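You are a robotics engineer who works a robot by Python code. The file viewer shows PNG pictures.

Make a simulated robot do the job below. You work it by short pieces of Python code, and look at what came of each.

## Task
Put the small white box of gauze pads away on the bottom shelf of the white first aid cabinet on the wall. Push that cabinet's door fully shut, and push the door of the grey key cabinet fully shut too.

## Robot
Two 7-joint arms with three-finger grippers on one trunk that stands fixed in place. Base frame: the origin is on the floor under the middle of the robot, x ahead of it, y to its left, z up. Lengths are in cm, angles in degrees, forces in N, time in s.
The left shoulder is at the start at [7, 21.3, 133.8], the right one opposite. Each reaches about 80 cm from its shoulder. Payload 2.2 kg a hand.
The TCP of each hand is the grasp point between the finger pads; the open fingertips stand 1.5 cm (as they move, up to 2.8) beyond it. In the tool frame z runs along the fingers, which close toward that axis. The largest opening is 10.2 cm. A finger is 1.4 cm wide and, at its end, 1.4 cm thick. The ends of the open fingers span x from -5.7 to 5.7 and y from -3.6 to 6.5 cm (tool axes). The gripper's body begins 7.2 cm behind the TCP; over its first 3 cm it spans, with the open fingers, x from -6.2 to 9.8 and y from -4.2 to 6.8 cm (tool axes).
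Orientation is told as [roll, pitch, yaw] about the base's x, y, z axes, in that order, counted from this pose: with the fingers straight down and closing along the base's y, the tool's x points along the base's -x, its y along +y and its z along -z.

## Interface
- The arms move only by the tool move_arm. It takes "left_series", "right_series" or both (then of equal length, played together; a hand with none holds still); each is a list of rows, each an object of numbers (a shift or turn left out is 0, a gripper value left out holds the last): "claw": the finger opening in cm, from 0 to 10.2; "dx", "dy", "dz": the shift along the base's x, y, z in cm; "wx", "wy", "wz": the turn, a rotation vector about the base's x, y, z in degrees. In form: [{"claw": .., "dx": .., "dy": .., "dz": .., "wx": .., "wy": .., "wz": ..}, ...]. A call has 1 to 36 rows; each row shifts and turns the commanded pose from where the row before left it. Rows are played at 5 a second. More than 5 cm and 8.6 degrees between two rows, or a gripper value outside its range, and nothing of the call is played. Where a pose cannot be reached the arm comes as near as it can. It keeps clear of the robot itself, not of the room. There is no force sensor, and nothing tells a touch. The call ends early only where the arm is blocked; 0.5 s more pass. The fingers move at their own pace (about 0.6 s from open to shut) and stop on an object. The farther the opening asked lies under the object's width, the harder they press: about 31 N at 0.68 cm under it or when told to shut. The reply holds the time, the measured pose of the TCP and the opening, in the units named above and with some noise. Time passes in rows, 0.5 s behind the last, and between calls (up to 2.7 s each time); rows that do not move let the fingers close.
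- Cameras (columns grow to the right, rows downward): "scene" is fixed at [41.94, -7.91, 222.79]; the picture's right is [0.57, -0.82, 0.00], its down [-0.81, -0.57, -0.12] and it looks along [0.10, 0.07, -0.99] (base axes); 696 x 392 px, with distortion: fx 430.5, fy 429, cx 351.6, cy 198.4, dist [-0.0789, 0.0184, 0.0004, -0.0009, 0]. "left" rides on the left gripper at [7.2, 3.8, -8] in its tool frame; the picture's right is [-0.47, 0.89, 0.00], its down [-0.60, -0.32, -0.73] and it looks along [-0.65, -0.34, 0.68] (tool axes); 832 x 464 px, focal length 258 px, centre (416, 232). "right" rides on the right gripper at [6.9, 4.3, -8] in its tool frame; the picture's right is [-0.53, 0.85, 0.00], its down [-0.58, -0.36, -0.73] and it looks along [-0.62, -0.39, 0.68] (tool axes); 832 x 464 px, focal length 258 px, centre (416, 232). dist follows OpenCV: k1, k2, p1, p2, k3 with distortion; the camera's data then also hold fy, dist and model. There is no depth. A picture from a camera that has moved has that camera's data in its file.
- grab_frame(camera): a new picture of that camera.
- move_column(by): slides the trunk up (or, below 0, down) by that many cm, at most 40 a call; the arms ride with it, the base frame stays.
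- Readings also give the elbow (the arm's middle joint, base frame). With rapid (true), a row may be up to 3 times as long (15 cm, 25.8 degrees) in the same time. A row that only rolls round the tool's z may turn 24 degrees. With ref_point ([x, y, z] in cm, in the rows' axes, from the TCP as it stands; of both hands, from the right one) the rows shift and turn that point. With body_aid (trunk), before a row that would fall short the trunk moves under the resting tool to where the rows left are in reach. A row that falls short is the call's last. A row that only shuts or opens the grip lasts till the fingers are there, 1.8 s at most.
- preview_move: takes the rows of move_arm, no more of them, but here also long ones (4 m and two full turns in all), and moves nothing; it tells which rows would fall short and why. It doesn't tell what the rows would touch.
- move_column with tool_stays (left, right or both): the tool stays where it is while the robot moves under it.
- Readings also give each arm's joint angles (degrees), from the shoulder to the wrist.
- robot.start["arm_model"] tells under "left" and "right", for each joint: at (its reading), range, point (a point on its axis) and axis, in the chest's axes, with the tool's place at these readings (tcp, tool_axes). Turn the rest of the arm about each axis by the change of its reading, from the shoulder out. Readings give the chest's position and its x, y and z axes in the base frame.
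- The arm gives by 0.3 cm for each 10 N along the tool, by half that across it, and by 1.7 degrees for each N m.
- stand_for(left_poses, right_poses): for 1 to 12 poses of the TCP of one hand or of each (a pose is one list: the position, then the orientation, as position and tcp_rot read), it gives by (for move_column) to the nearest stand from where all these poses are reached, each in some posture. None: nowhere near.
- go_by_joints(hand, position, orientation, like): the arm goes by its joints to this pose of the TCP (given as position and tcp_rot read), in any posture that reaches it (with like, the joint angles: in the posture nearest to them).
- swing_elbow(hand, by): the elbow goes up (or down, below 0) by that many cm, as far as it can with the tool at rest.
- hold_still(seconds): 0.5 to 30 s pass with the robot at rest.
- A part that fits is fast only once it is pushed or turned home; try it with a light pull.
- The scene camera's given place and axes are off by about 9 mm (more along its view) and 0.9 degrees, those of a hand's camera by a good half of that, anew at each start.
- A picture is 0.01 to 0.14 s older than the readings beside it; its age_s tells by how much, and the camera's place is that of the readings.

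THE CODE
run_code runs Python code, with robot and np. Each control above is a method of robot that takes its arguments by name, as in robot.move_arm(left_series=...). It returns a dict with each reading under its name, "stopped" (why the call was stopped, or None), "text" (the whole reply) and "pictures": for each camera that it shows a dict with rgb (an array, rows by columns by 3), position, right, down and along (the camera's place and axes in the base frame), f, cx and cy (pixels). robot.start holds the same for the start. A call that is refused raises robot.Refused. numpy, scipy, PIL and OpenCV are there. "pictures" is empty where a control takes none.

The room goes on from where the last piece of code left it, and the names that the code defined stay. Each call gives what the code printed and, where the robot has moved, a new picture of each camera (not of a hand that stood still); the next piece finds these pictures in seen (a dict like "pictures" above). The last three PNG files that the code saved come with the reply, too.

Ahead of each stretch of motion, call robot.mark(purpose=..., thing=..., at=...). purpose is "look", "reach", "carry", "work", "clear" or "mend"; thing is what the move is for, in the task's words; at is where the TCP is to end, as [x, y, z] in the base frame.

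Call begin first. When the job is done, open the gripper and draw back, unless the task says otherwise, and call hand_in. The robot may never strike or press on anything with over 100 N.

Request:
begin()

```text
The code runs in /workdir/runs/start0.
clock: 0.0
left_position: [32.61, 12.55, 155.39]
left_tcp_rot: [0.1, 0.1, 0.0]
left_finger_gap: 10.01
left_joint angles: [169.5, 17.0, -128.1, 70.2, -20.8, 115.2, -137.7]
left_elbow: [13.94, 28.03, 162.52]
right_position: [33.09, -11.39, 150.41]
right_tcp_rot: [0.2, 0.0, 0.0]
right_finger_gap: 9.93
right_joint angles: [149.7, 27.5, -96.3, 83.4, -37.1, 115.2, -114.5]
right_elbow: [21.38, -32.97, 157.58]
trunk travel left (down, up): [-87.5, 6.5]
chest position: [-0.04, -0.07, 133.78]
chest axes: [[1.0, -0.0002, 0.0], [0.0002, 1.0, 0.0], [0.0, 0.0, 1.0]]
at 0 s; pictures: scene, right, left
```

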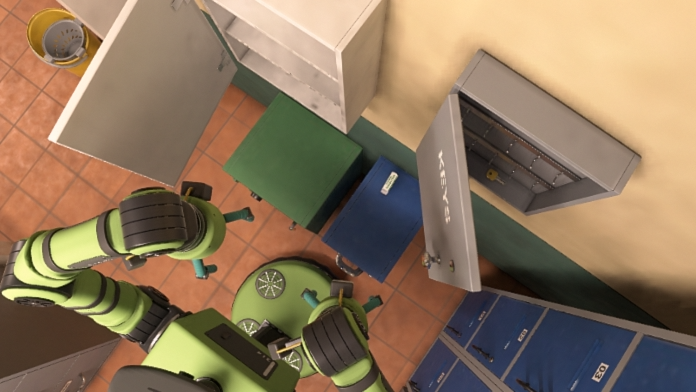

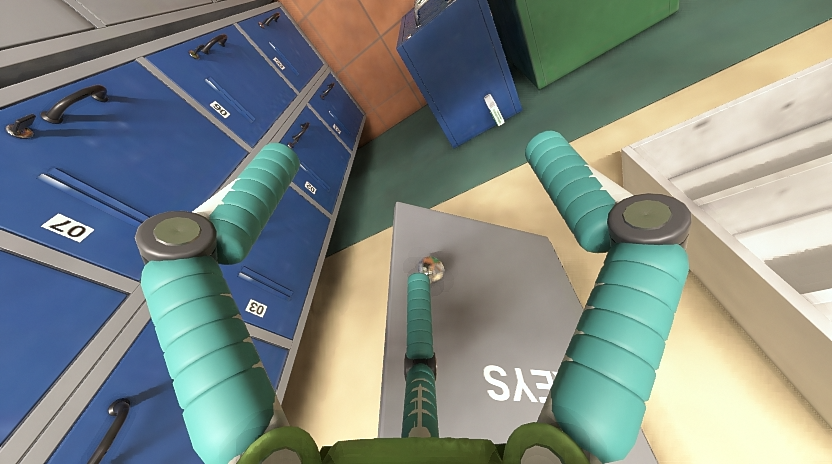

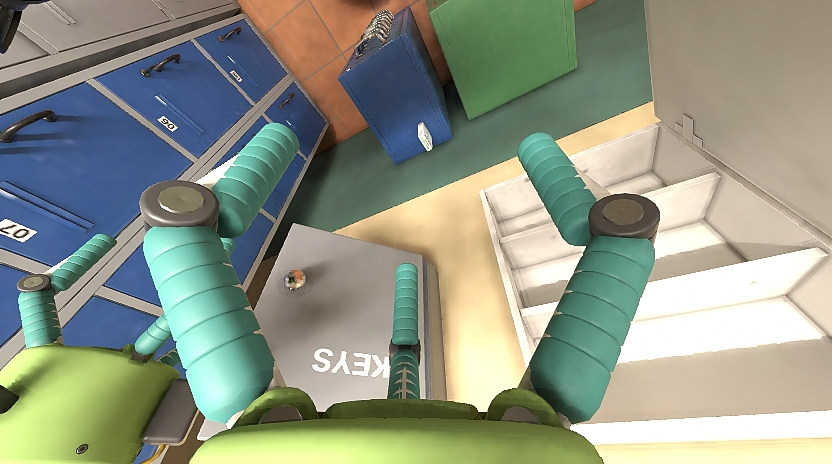

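```python
import numpy as np, cv2, json
from PIL import Image
S=robot.start
print(S.keys())
for k,v in S['pictures'].items():
    print(k,{a:(b if a!='rgb' else b.shape) for a,b in v.items()})
print(S['arm_model'])
P0=S['pictures']
def sv(p,name,sc=2,box=None):
    im=p['rgb'] if isinstance(p,dict) else p
    if box is not None: im=im[box[1]:box[3],box[0]:box[2]]
    im=cv2.resize(im,None,fx=sc,fy=sc,interpolation=cv2.INTER_CUBIC)
    Image.fromarray(im).save(name)
sv(P0['scene'],'s.png',2.5)
sv(P0['left'],'l.png',2)
sv(P0['right'],'r.png',2)
```

```text
dict_keys(['stopped', 'text', 'clock', 'left_position', 'left_tcp_rot', 'left_finger_gap', 'left_joint angles', 'left_elbow', 'right_position', 'right_tcp_rot', 'right_finger_gap', 'right_joint angles', 'right_elbow', 'trunk travel left (down, up)', 'chest position', 'chest axes', 'pictures', 'arm_model'])
scene {'position': array([ 41.94,  -7.91, 222.79]), 'right': array([ 0.5715, -0.8206,  0.    ]), 'down': array([-0.8141, -0.5671, -0.125 ]), 'along': array([ 0.1026,  0.0714, -0.9922]), 'f': 430.5, 'cx': 351.6, 'cy': 198.4, 'fy': 429.0, 'dist': array([-0.0789,  0.0184,  0.0004, -0.0009,  0.    ]), 'model': 'radial', 'age_s': 0.037, 'rgb': (392, 696, 3)}
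right {'position': array([ 26.21,  -7.13, 158.31]), 'right': array([5.356e-01, 8.445e-01, 8.000e-04]), 'down': array([ 0.5756, -0.3657,  0.7313]), 'along': array([ 0.6179, -0.3912, -0.682 ]), 'f': 257.7, 'cx': 416.0, 'cy': 232.0, 'age_s': 0.021, 'rgb': (464, 832, 3)}
left {'position': array([ 25.54,  16.37, 163.42]), 'right': array([4.663e-01, 8.846e-01, 4.000e-04]), 'down': array([ 0.6031, -0.3184,  0.7313]), 'along': array([ 0.6471, -0.3409, -0.682 ]), 'f': 257.7, 'cx': 416.0, 'cy': 232.0, 'age_s': 0.047, 'rgb': (464, 832, 3)}
{'left': {'at': [169.46, 17.04, -128.1, 70.18, -20.84, 115.16, -137.74], 'range': [[-66.0, 170.0], [-23.0, 147.0], [-147.0, 147.0], [2.0, 144.0], [-164.0, 164.0], [-115.0, 115.0], [-172.0, 172.0]], 'point': [[7.0, 14.62, 0.0], [7.0, 21.33, 0.0], [8.58, 23.98, 8.5], [14.14, 28.01, 28.68], [19.95, 24.11, 34.9], [32.63, 12.59, 42.96], [32.63, 12.59, 37.46]], 'axis': [[0.0, -1.0, 0.0], [-0.9831, 0.0, 0.183], [-0.175, -0.2931, -0.9399], [0.7406, 0.5899, -0.3218], [-0.6697, 0.6085, -0.4258], [0.6725, 0.7401, 0.0001], [-0.0006, 0.0004, 1.0]], 'slides': [False, False, False, False, False, False, False], 'tcp': [32.64, 12.58, 21.61], 'tool_axes': [[-1.0, -0.0001, -0.0006], [-0.0001, 1.0, -0.0004], [0.0006, -0.0004, -1.0]]}, 'right': {'at': [149.68, 27.51, -96.28, 83.45, -37.09, 115.16, -114.47], 'range': [[-66.0, 170.0], [-23.0, 147.0], [-147.0, 147.0], [2.0, 144.0], [-164.0, 164.0], [-115.0, 115.0], [-172.0, 172.0]], 'point': [[7.0, -14.62, 0.0], [7.0, -21.33, 0.0], [11.05, -25.51, 6.93], [21.44, -32.73, 24.07], [25.96, -27.0, 29.94], [33.06, -11.42, 38.01], [33.06, -11.41, 32.51]], 'axis': [[0.0, -1.0, 0.0], [0.8632, 0.0, -0.5049], [0.4478, -0.4619, 0.7656], [-0.8325, 0.0971, 0.5455], [0.3752, 0.8231, 0.4262], [-0.9099, 0.4148, -0.0001], [0.0006, 0.001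, -1.0]], 'slides': [False, False, False, False, False, False, False], 'tcp': [33.07, -11.4, 16.66], 'tool_axes': [[-1.0, 0.0007, -0.0006], [0.0007, 1.0, 0.001], [0.0006, 0.001, -1.0]]}}
at 0 s; pictures: s.png, l.png, r.png
```

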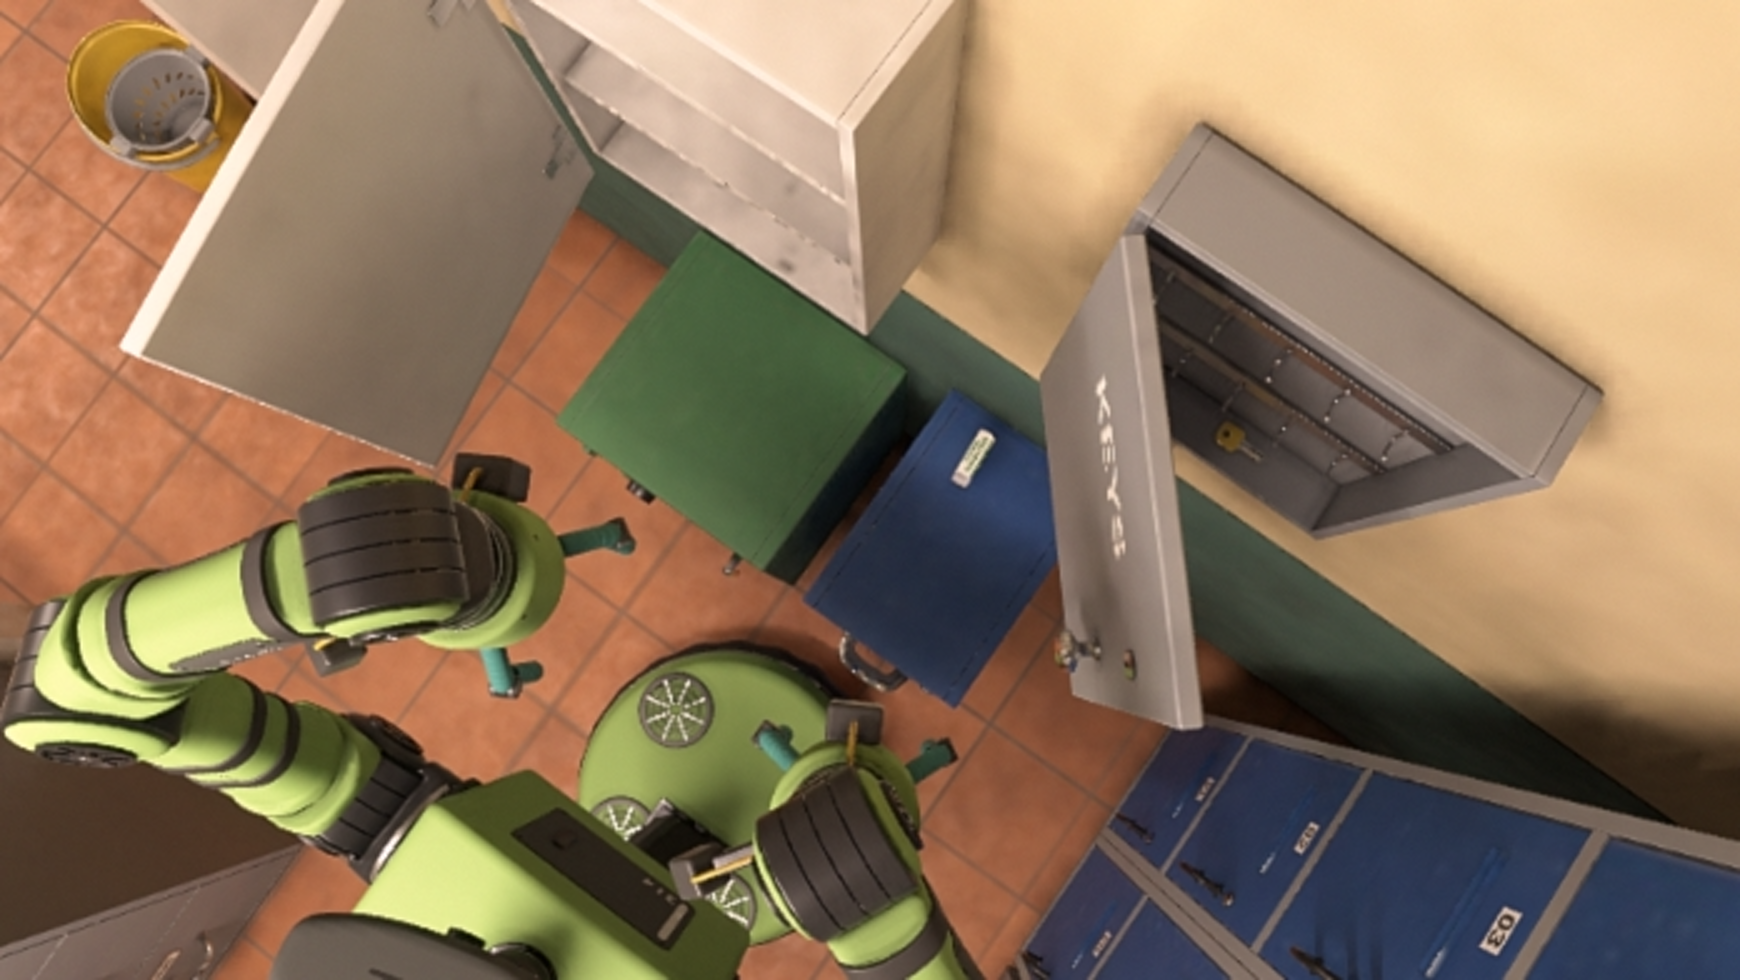

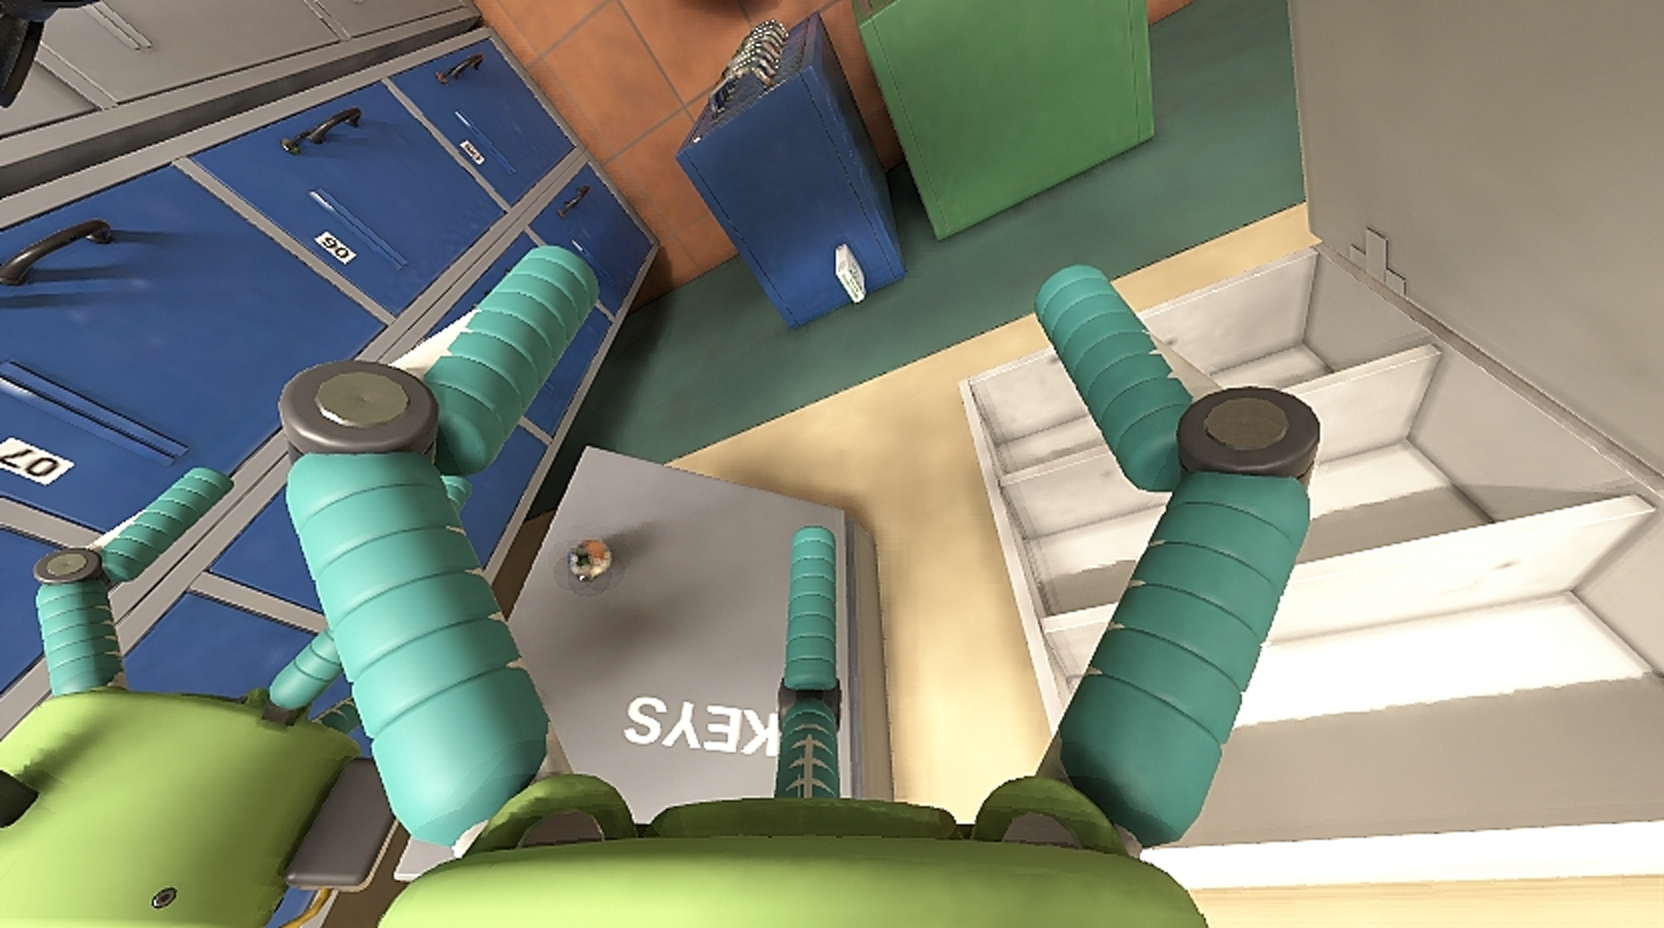

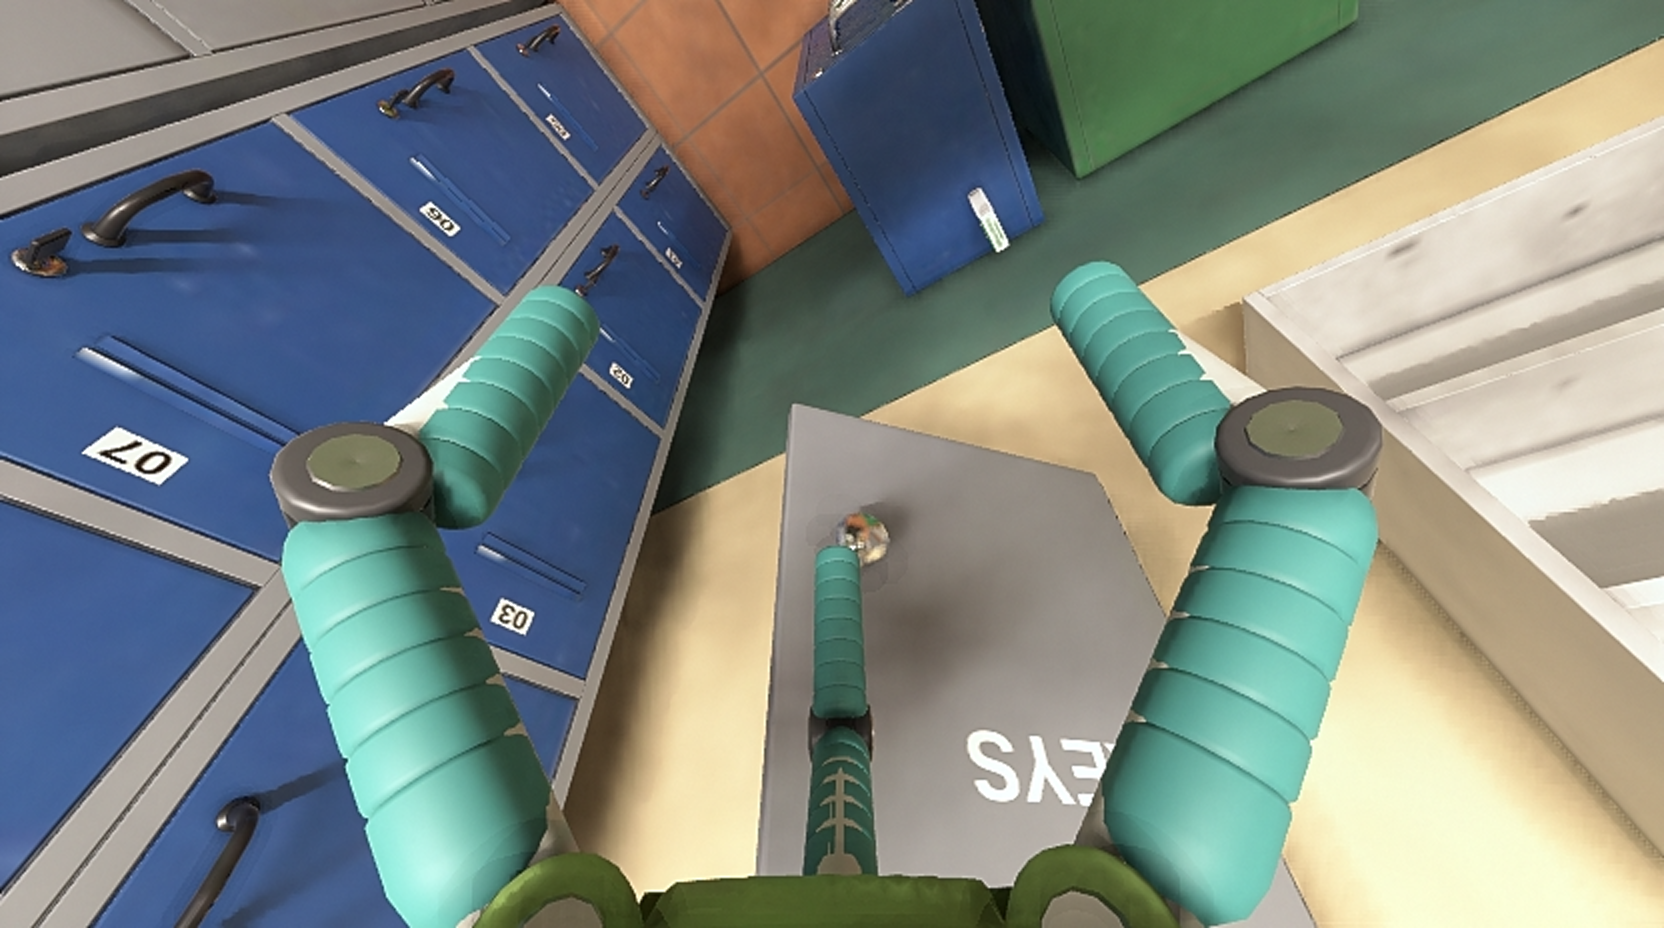

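```python
def ray(p,u,v):
    K=np.array([[p['f'],0,p['cx']],[0,p.get('fy',p['f']),p['cy']],[0,0,1]])
    if 'dist' in p and p['dist'] is not None:
        x,y=cv2.undistortPoints(np.array([[[u,v]]],float),K,np.array(p['dist'],float))[0,0]
    else: x,y=(u-p['cx'])/p['f'],(v-p['cy'])/p['f']
    d=np.array(p['right'])*x+np.array(p['down'])*y+np.array(p['along'])
    return np.array(p['position'],float),d/np.linalg.norm(d)
def proj(p,X):
    X=np.atleast_2d(X).astype(float)-p['position']
    c=np.stack([X@p['right'],X@p['down'],X@p['along']],1)
    K=np.array([[p['f'],0,p['cx']],[0,p.get('fy',p['f']),p['cy']],[0,0,1]])
    d=np.array(p['dist'],float) if 'dist' in p else np.zeros(5)
    return cv2.projectPoints(c,np.zeros(3),np.zeros(3),K,d)[0][:,0]
def tri(obs):
    A=np.zeros((3,3));b=np.zeros(3);R=[]
    for p,u,v in obs:
        o,d=ray(p,u,v);M=np.eye(3)-np.outer(d,d);A+=M;b+=M@o;R.append((o,M))
    X=np.linalg.solve(A,b)
    return X.round(1),[round(float(np.linalg.norm(M@(X-o))),2) for o,M in R]
def onpl(p,u,v,ax,val):
    o,d=ray(p,u,v);return (o+d*(val-o[ax])/d[ax]).round(1)
s,l,r=P0['scene'],P0['left'],P0['right']
def O(S=None,L=None,R=None):
    o=[]
    if S:o.append((s,(S[0]+.5)/2.5-.5,(S[1]+.5)/2.5-.5))
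    if L:o.append((l,(L[0]+.5)/2-.5,(L[1]+.5)/2-.5))
    if R:o.append((r,(R[0]+.5)/2-.5,(R[1]+.5)/2-.5))
    return o
pts={'blue far-left':O((951,389),(905,273),(1044,220)),
'blue near-left':O((804,600),(809,68)),
'blue near-right':O((956,706),(678,155),(795,97)),
'blue far-right':O(None,(793,328),(909,294)),
'green far-right':O((906,371),(939,239),(1080,177)),
'green far-left':O((702,232),(1154,134),(1357,18)),
'wc bot front right':O((866,335),(961,381),(1243,296)),
'wc bot front left':O((592,165),(1318,248)),
'wc top front right':O((845,122),(1140,850)),
'key bot free':O((1072,693),(587,446),(793,404)),
'key bot hinge':O((1040,378),(843,511),(1096,473)),
'key top free':O((1172,726),(395,878)),
'key knob':O((1068,650),(590,560),(863,538)),
'box':O((975,455),(850,272),(990,222)),
}
for k,v in pts.items(): print(k,tri(v))
sv(s,'s.png',14,(365,155,415,210))
sv(l,'l.png',14,(400,110,450,165))
sv(r,'r.png',14,(470,85,520,140))
```

```text
blue far-left (array([79.2,  5.1, 59.9]), [0.73, 0.84, 0.88])
blue near-left (array([39.4,  4.5, 56.2]), [0.14, 0.14])
blue near-right (array([ 39.7, -23.6,  56.2]), [0.59, 0.4, 0.77])
blue far-right (array([ 80.3, -22.6,  58.6]), [0.59, 0.59])
green far-right (array([79.1, 13.6, 52.8]), [1.03, 0.83, 0.8])
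green far-left (array([78.7, 55. , 53.5]), [1.4, 1.17, 0.52])
wc bot front right (array([ 66.4,  11.6, 114.6]), [0.84, 0.62, 0.44])
wc bot front left (array([ 64.4,  44.9, 117.2]), [0.59, 0.59])
wc top front right (array([ 67.2,  13.6, 158.9]), [1.32, 1.32])
key bot free (array([ 47.7, -25. , 125. ]), [0.5, 0.41, 0.54])
key bot hinge (array([ 69.9,  -5.9, 125.4]), [0.85, 0.48, 0.62])
key top free (array([ 47.4, -24.6, 160.6]), [0.41, 0.41])
key knob (array([ 49.5, -20.1, 139.4]), [0.66, 0.38, 0.52])
box (array([71.7, -3.9, 64.7]), [0.69, 0.92, 1.04])
at 0 s; pictures: s.png, l.png, r.png
```

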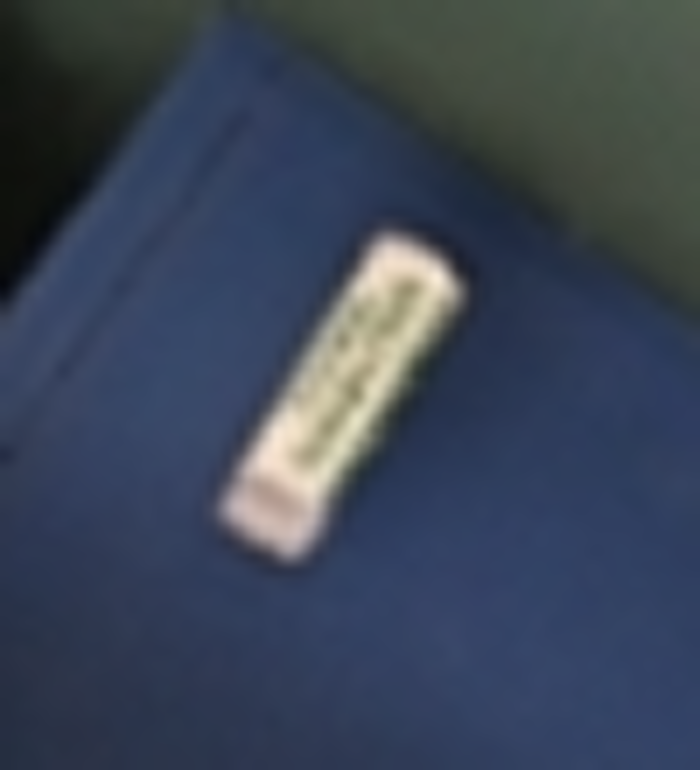

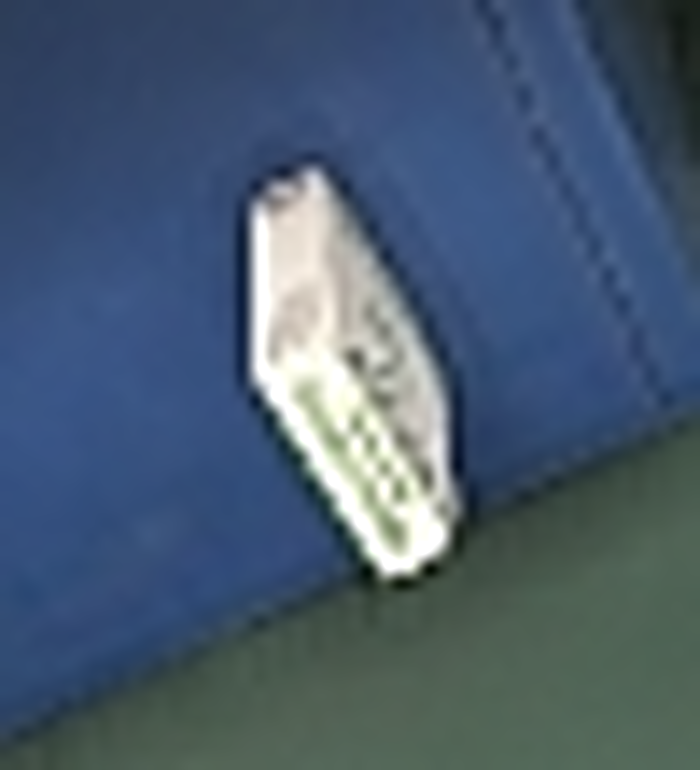

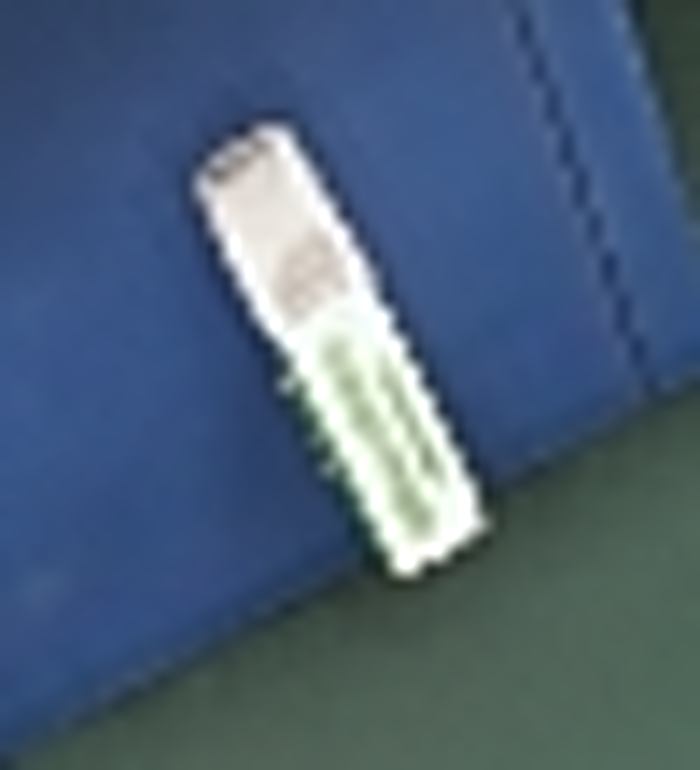

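```python
def Z(p,org,sc,u,v): return (p,org[0]+(u+.5)/sc-.5,org[1]+(v+.5)/sc-.5)
zs=lambda u,v:Z(s,(365,155),14,u,v); zl=lambda u,v:Z(l,(400,110),14,u,v); zr=lambda u,v:Z(r,(470,85),14,u,v)
bx={'top far-left':[zs(385,230),zl(460,535),zr(487,525)],
'top far-right':[zs(468,287),zl(392,582),zr(400,580)],
'top near-right':[zs(325,510),zl(255,375),zr(280,340)],
'top near-left':[zs(245,470),zl(325,345),zr(370,290)],
'bot near-left':[zs(218,515),zl(315,165),zr(280,120)],
'bot near-right':[zs(295,562),zl(252,200),zr(195,175)]}
for k,v in bx.items(): print(k,tri(v),tri(v[1:]))
sv(s,'s.png',5,(170,0,420,170))
sv(l,'l.png',4,(460,100,832,464))
sv(r,'r.png',5,(600,40,832,360))
```

```text
top far-left (array([74.6, -2.5, 70.3]), [0.76, 0.72, 0.79]) (array([75.2, -2.2, 69.4]), [0.64, 0.64])
top far-right (array([74.6, -4.9, 70.6]), [1.02, 0.75, 0.76]) (array([75.5, -4.5, 69.5]), [0.54, 0.54])
top near-right (array([67.6, -5.3, 70.4]), [0.79, 0.65, 0.79]) (array([67.9, -5. , 70.1]), [0.61, 0.61])
top near-left (array([67.2, -3.1, 71.5]), [0.79, 0.66, 0.74]) (array([67.8, -2.8, 70.5]), [0.56, 0.56])
bot near-left (array([67.4, -3. , 60.1]), [0.57, 0.61, 0.74]) (array([67.6, -2.8, 60. ]), [0.61, 0.61])
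bot near-right (array([67.8, -5.4, 59.4]), [0.73, 0.66, 0.81]) (array([68.1, -5.1, 59.1]), [0.64, 0.64])
at 0 s; pictures: s.png, l.png, r.png
```

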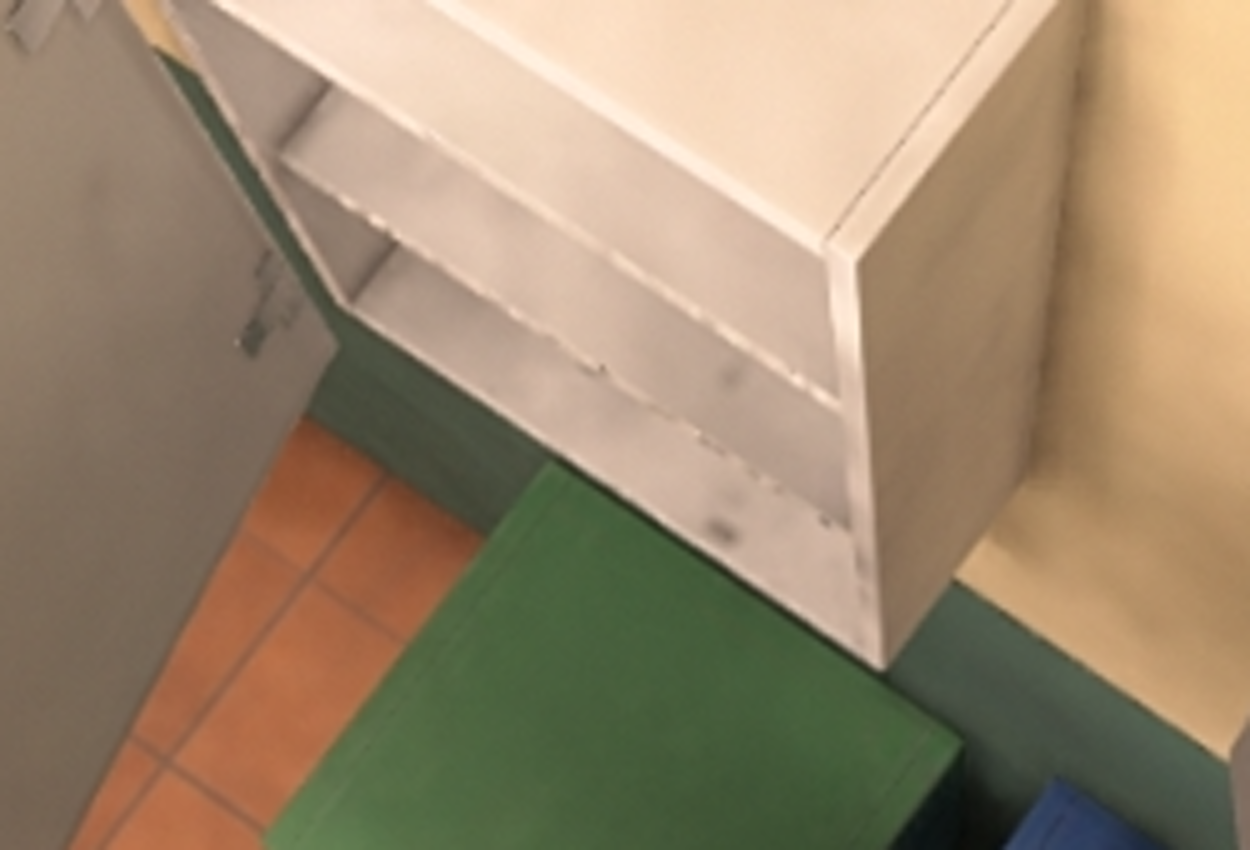

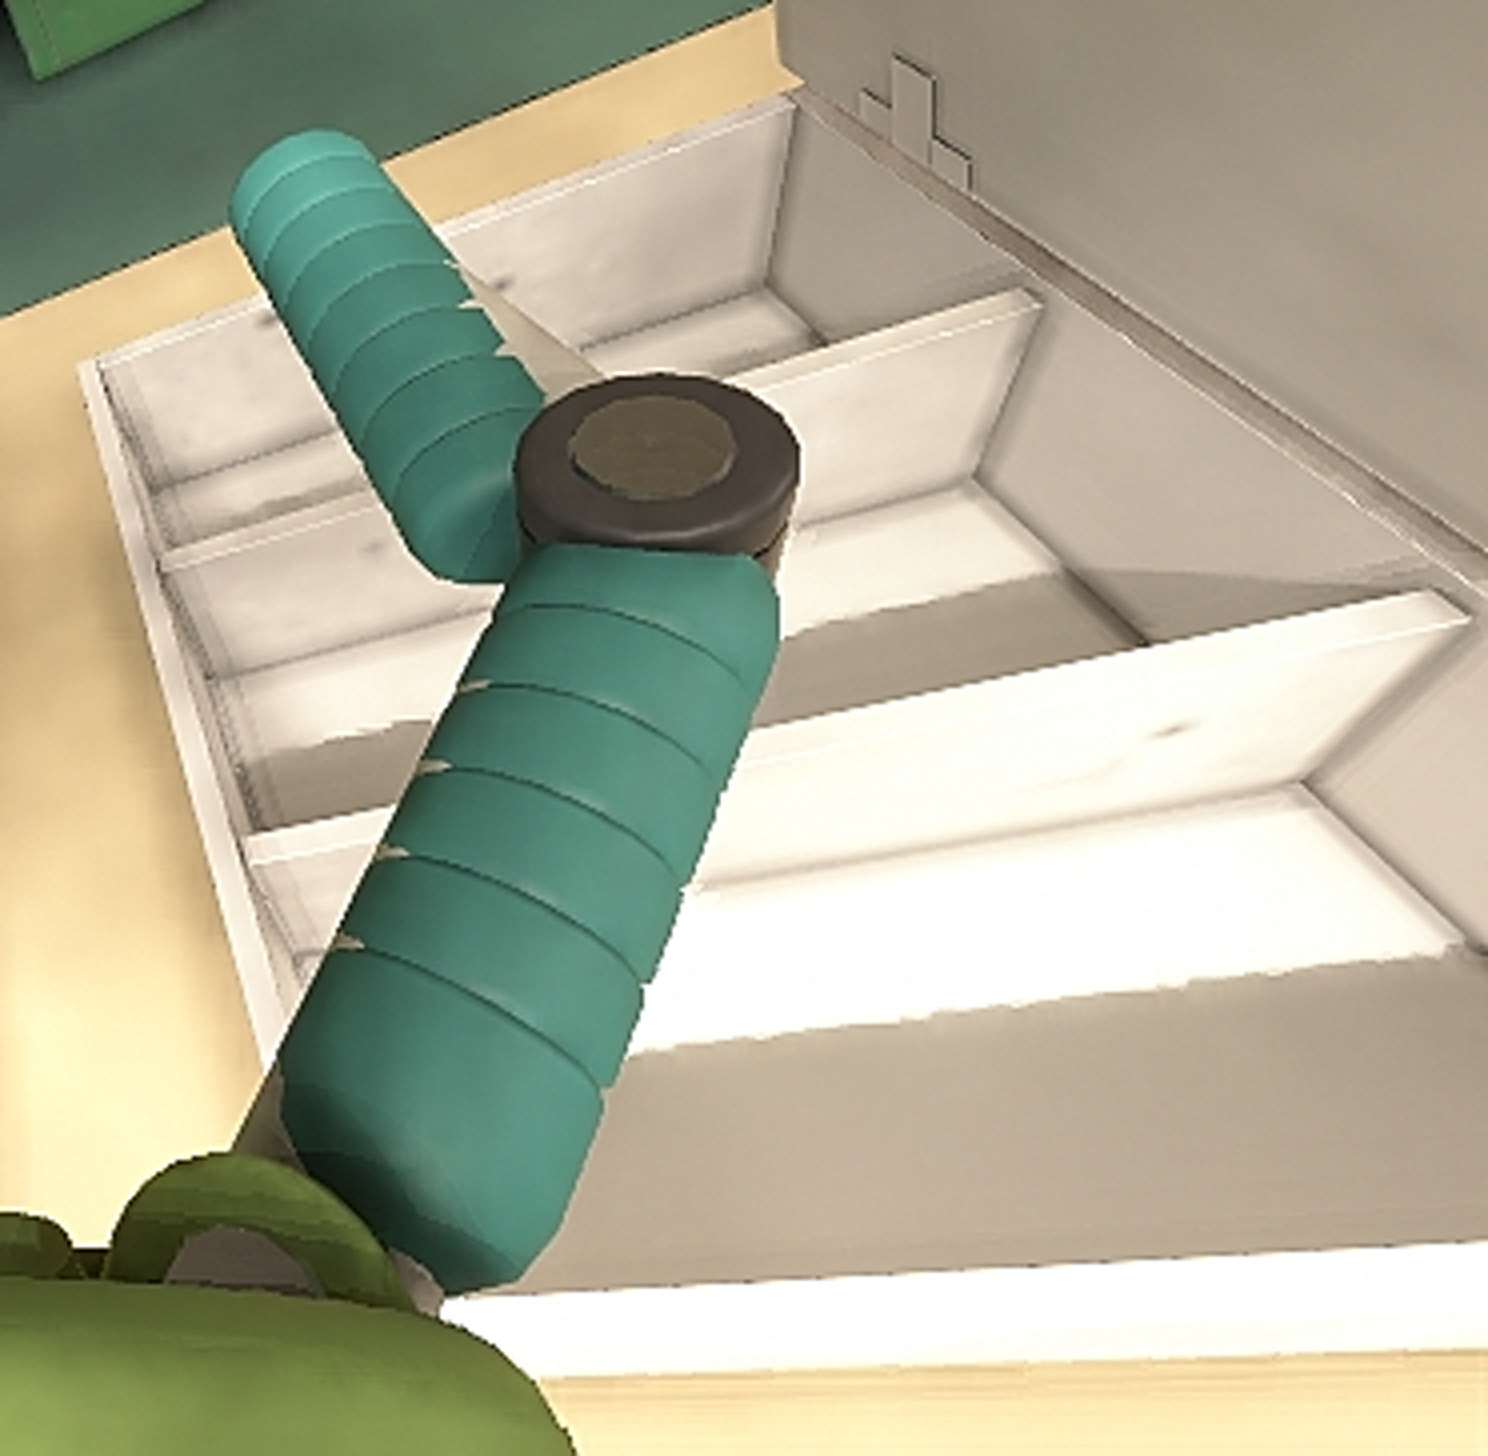

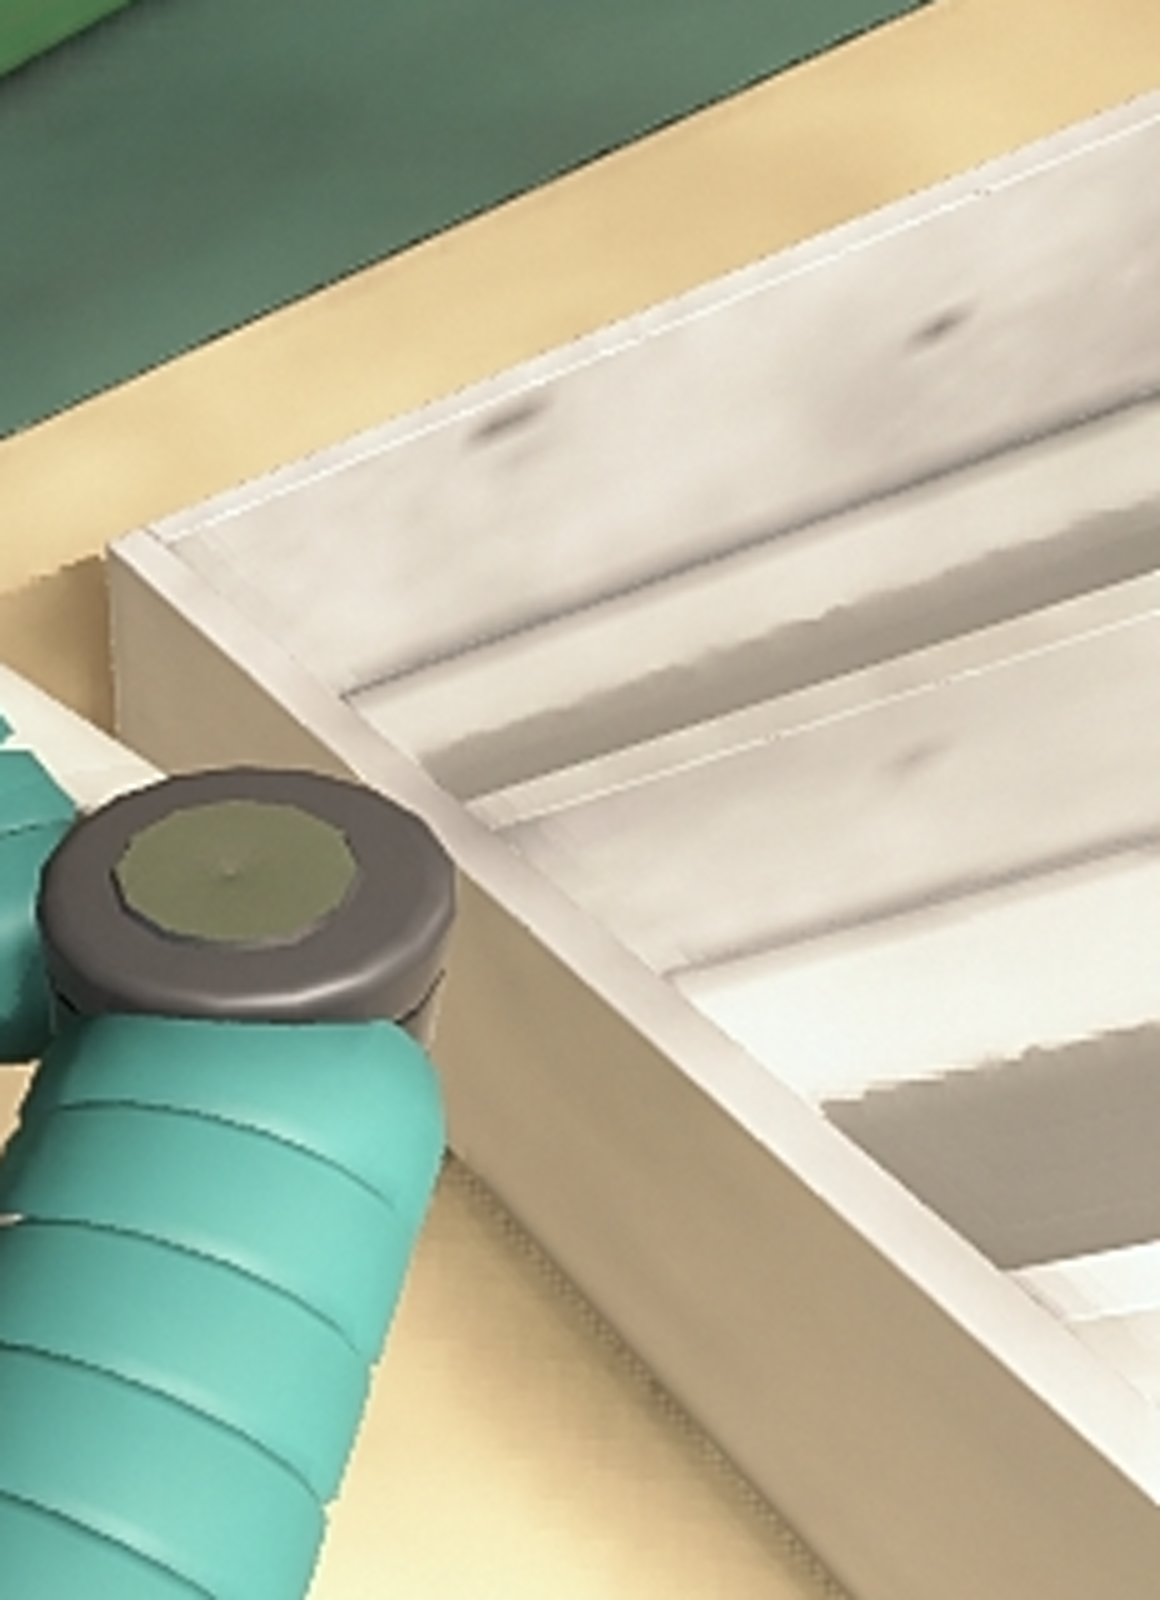

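```python
sv(s,'s.png',5,(400,30,660,310))
sv(s,'s2.png',5,(20,0,260,210))
sv(l,'l.png',4,(0,200,460,464))
```

```text
at 0 s; pictures: s.png, s2.png, l.png
```

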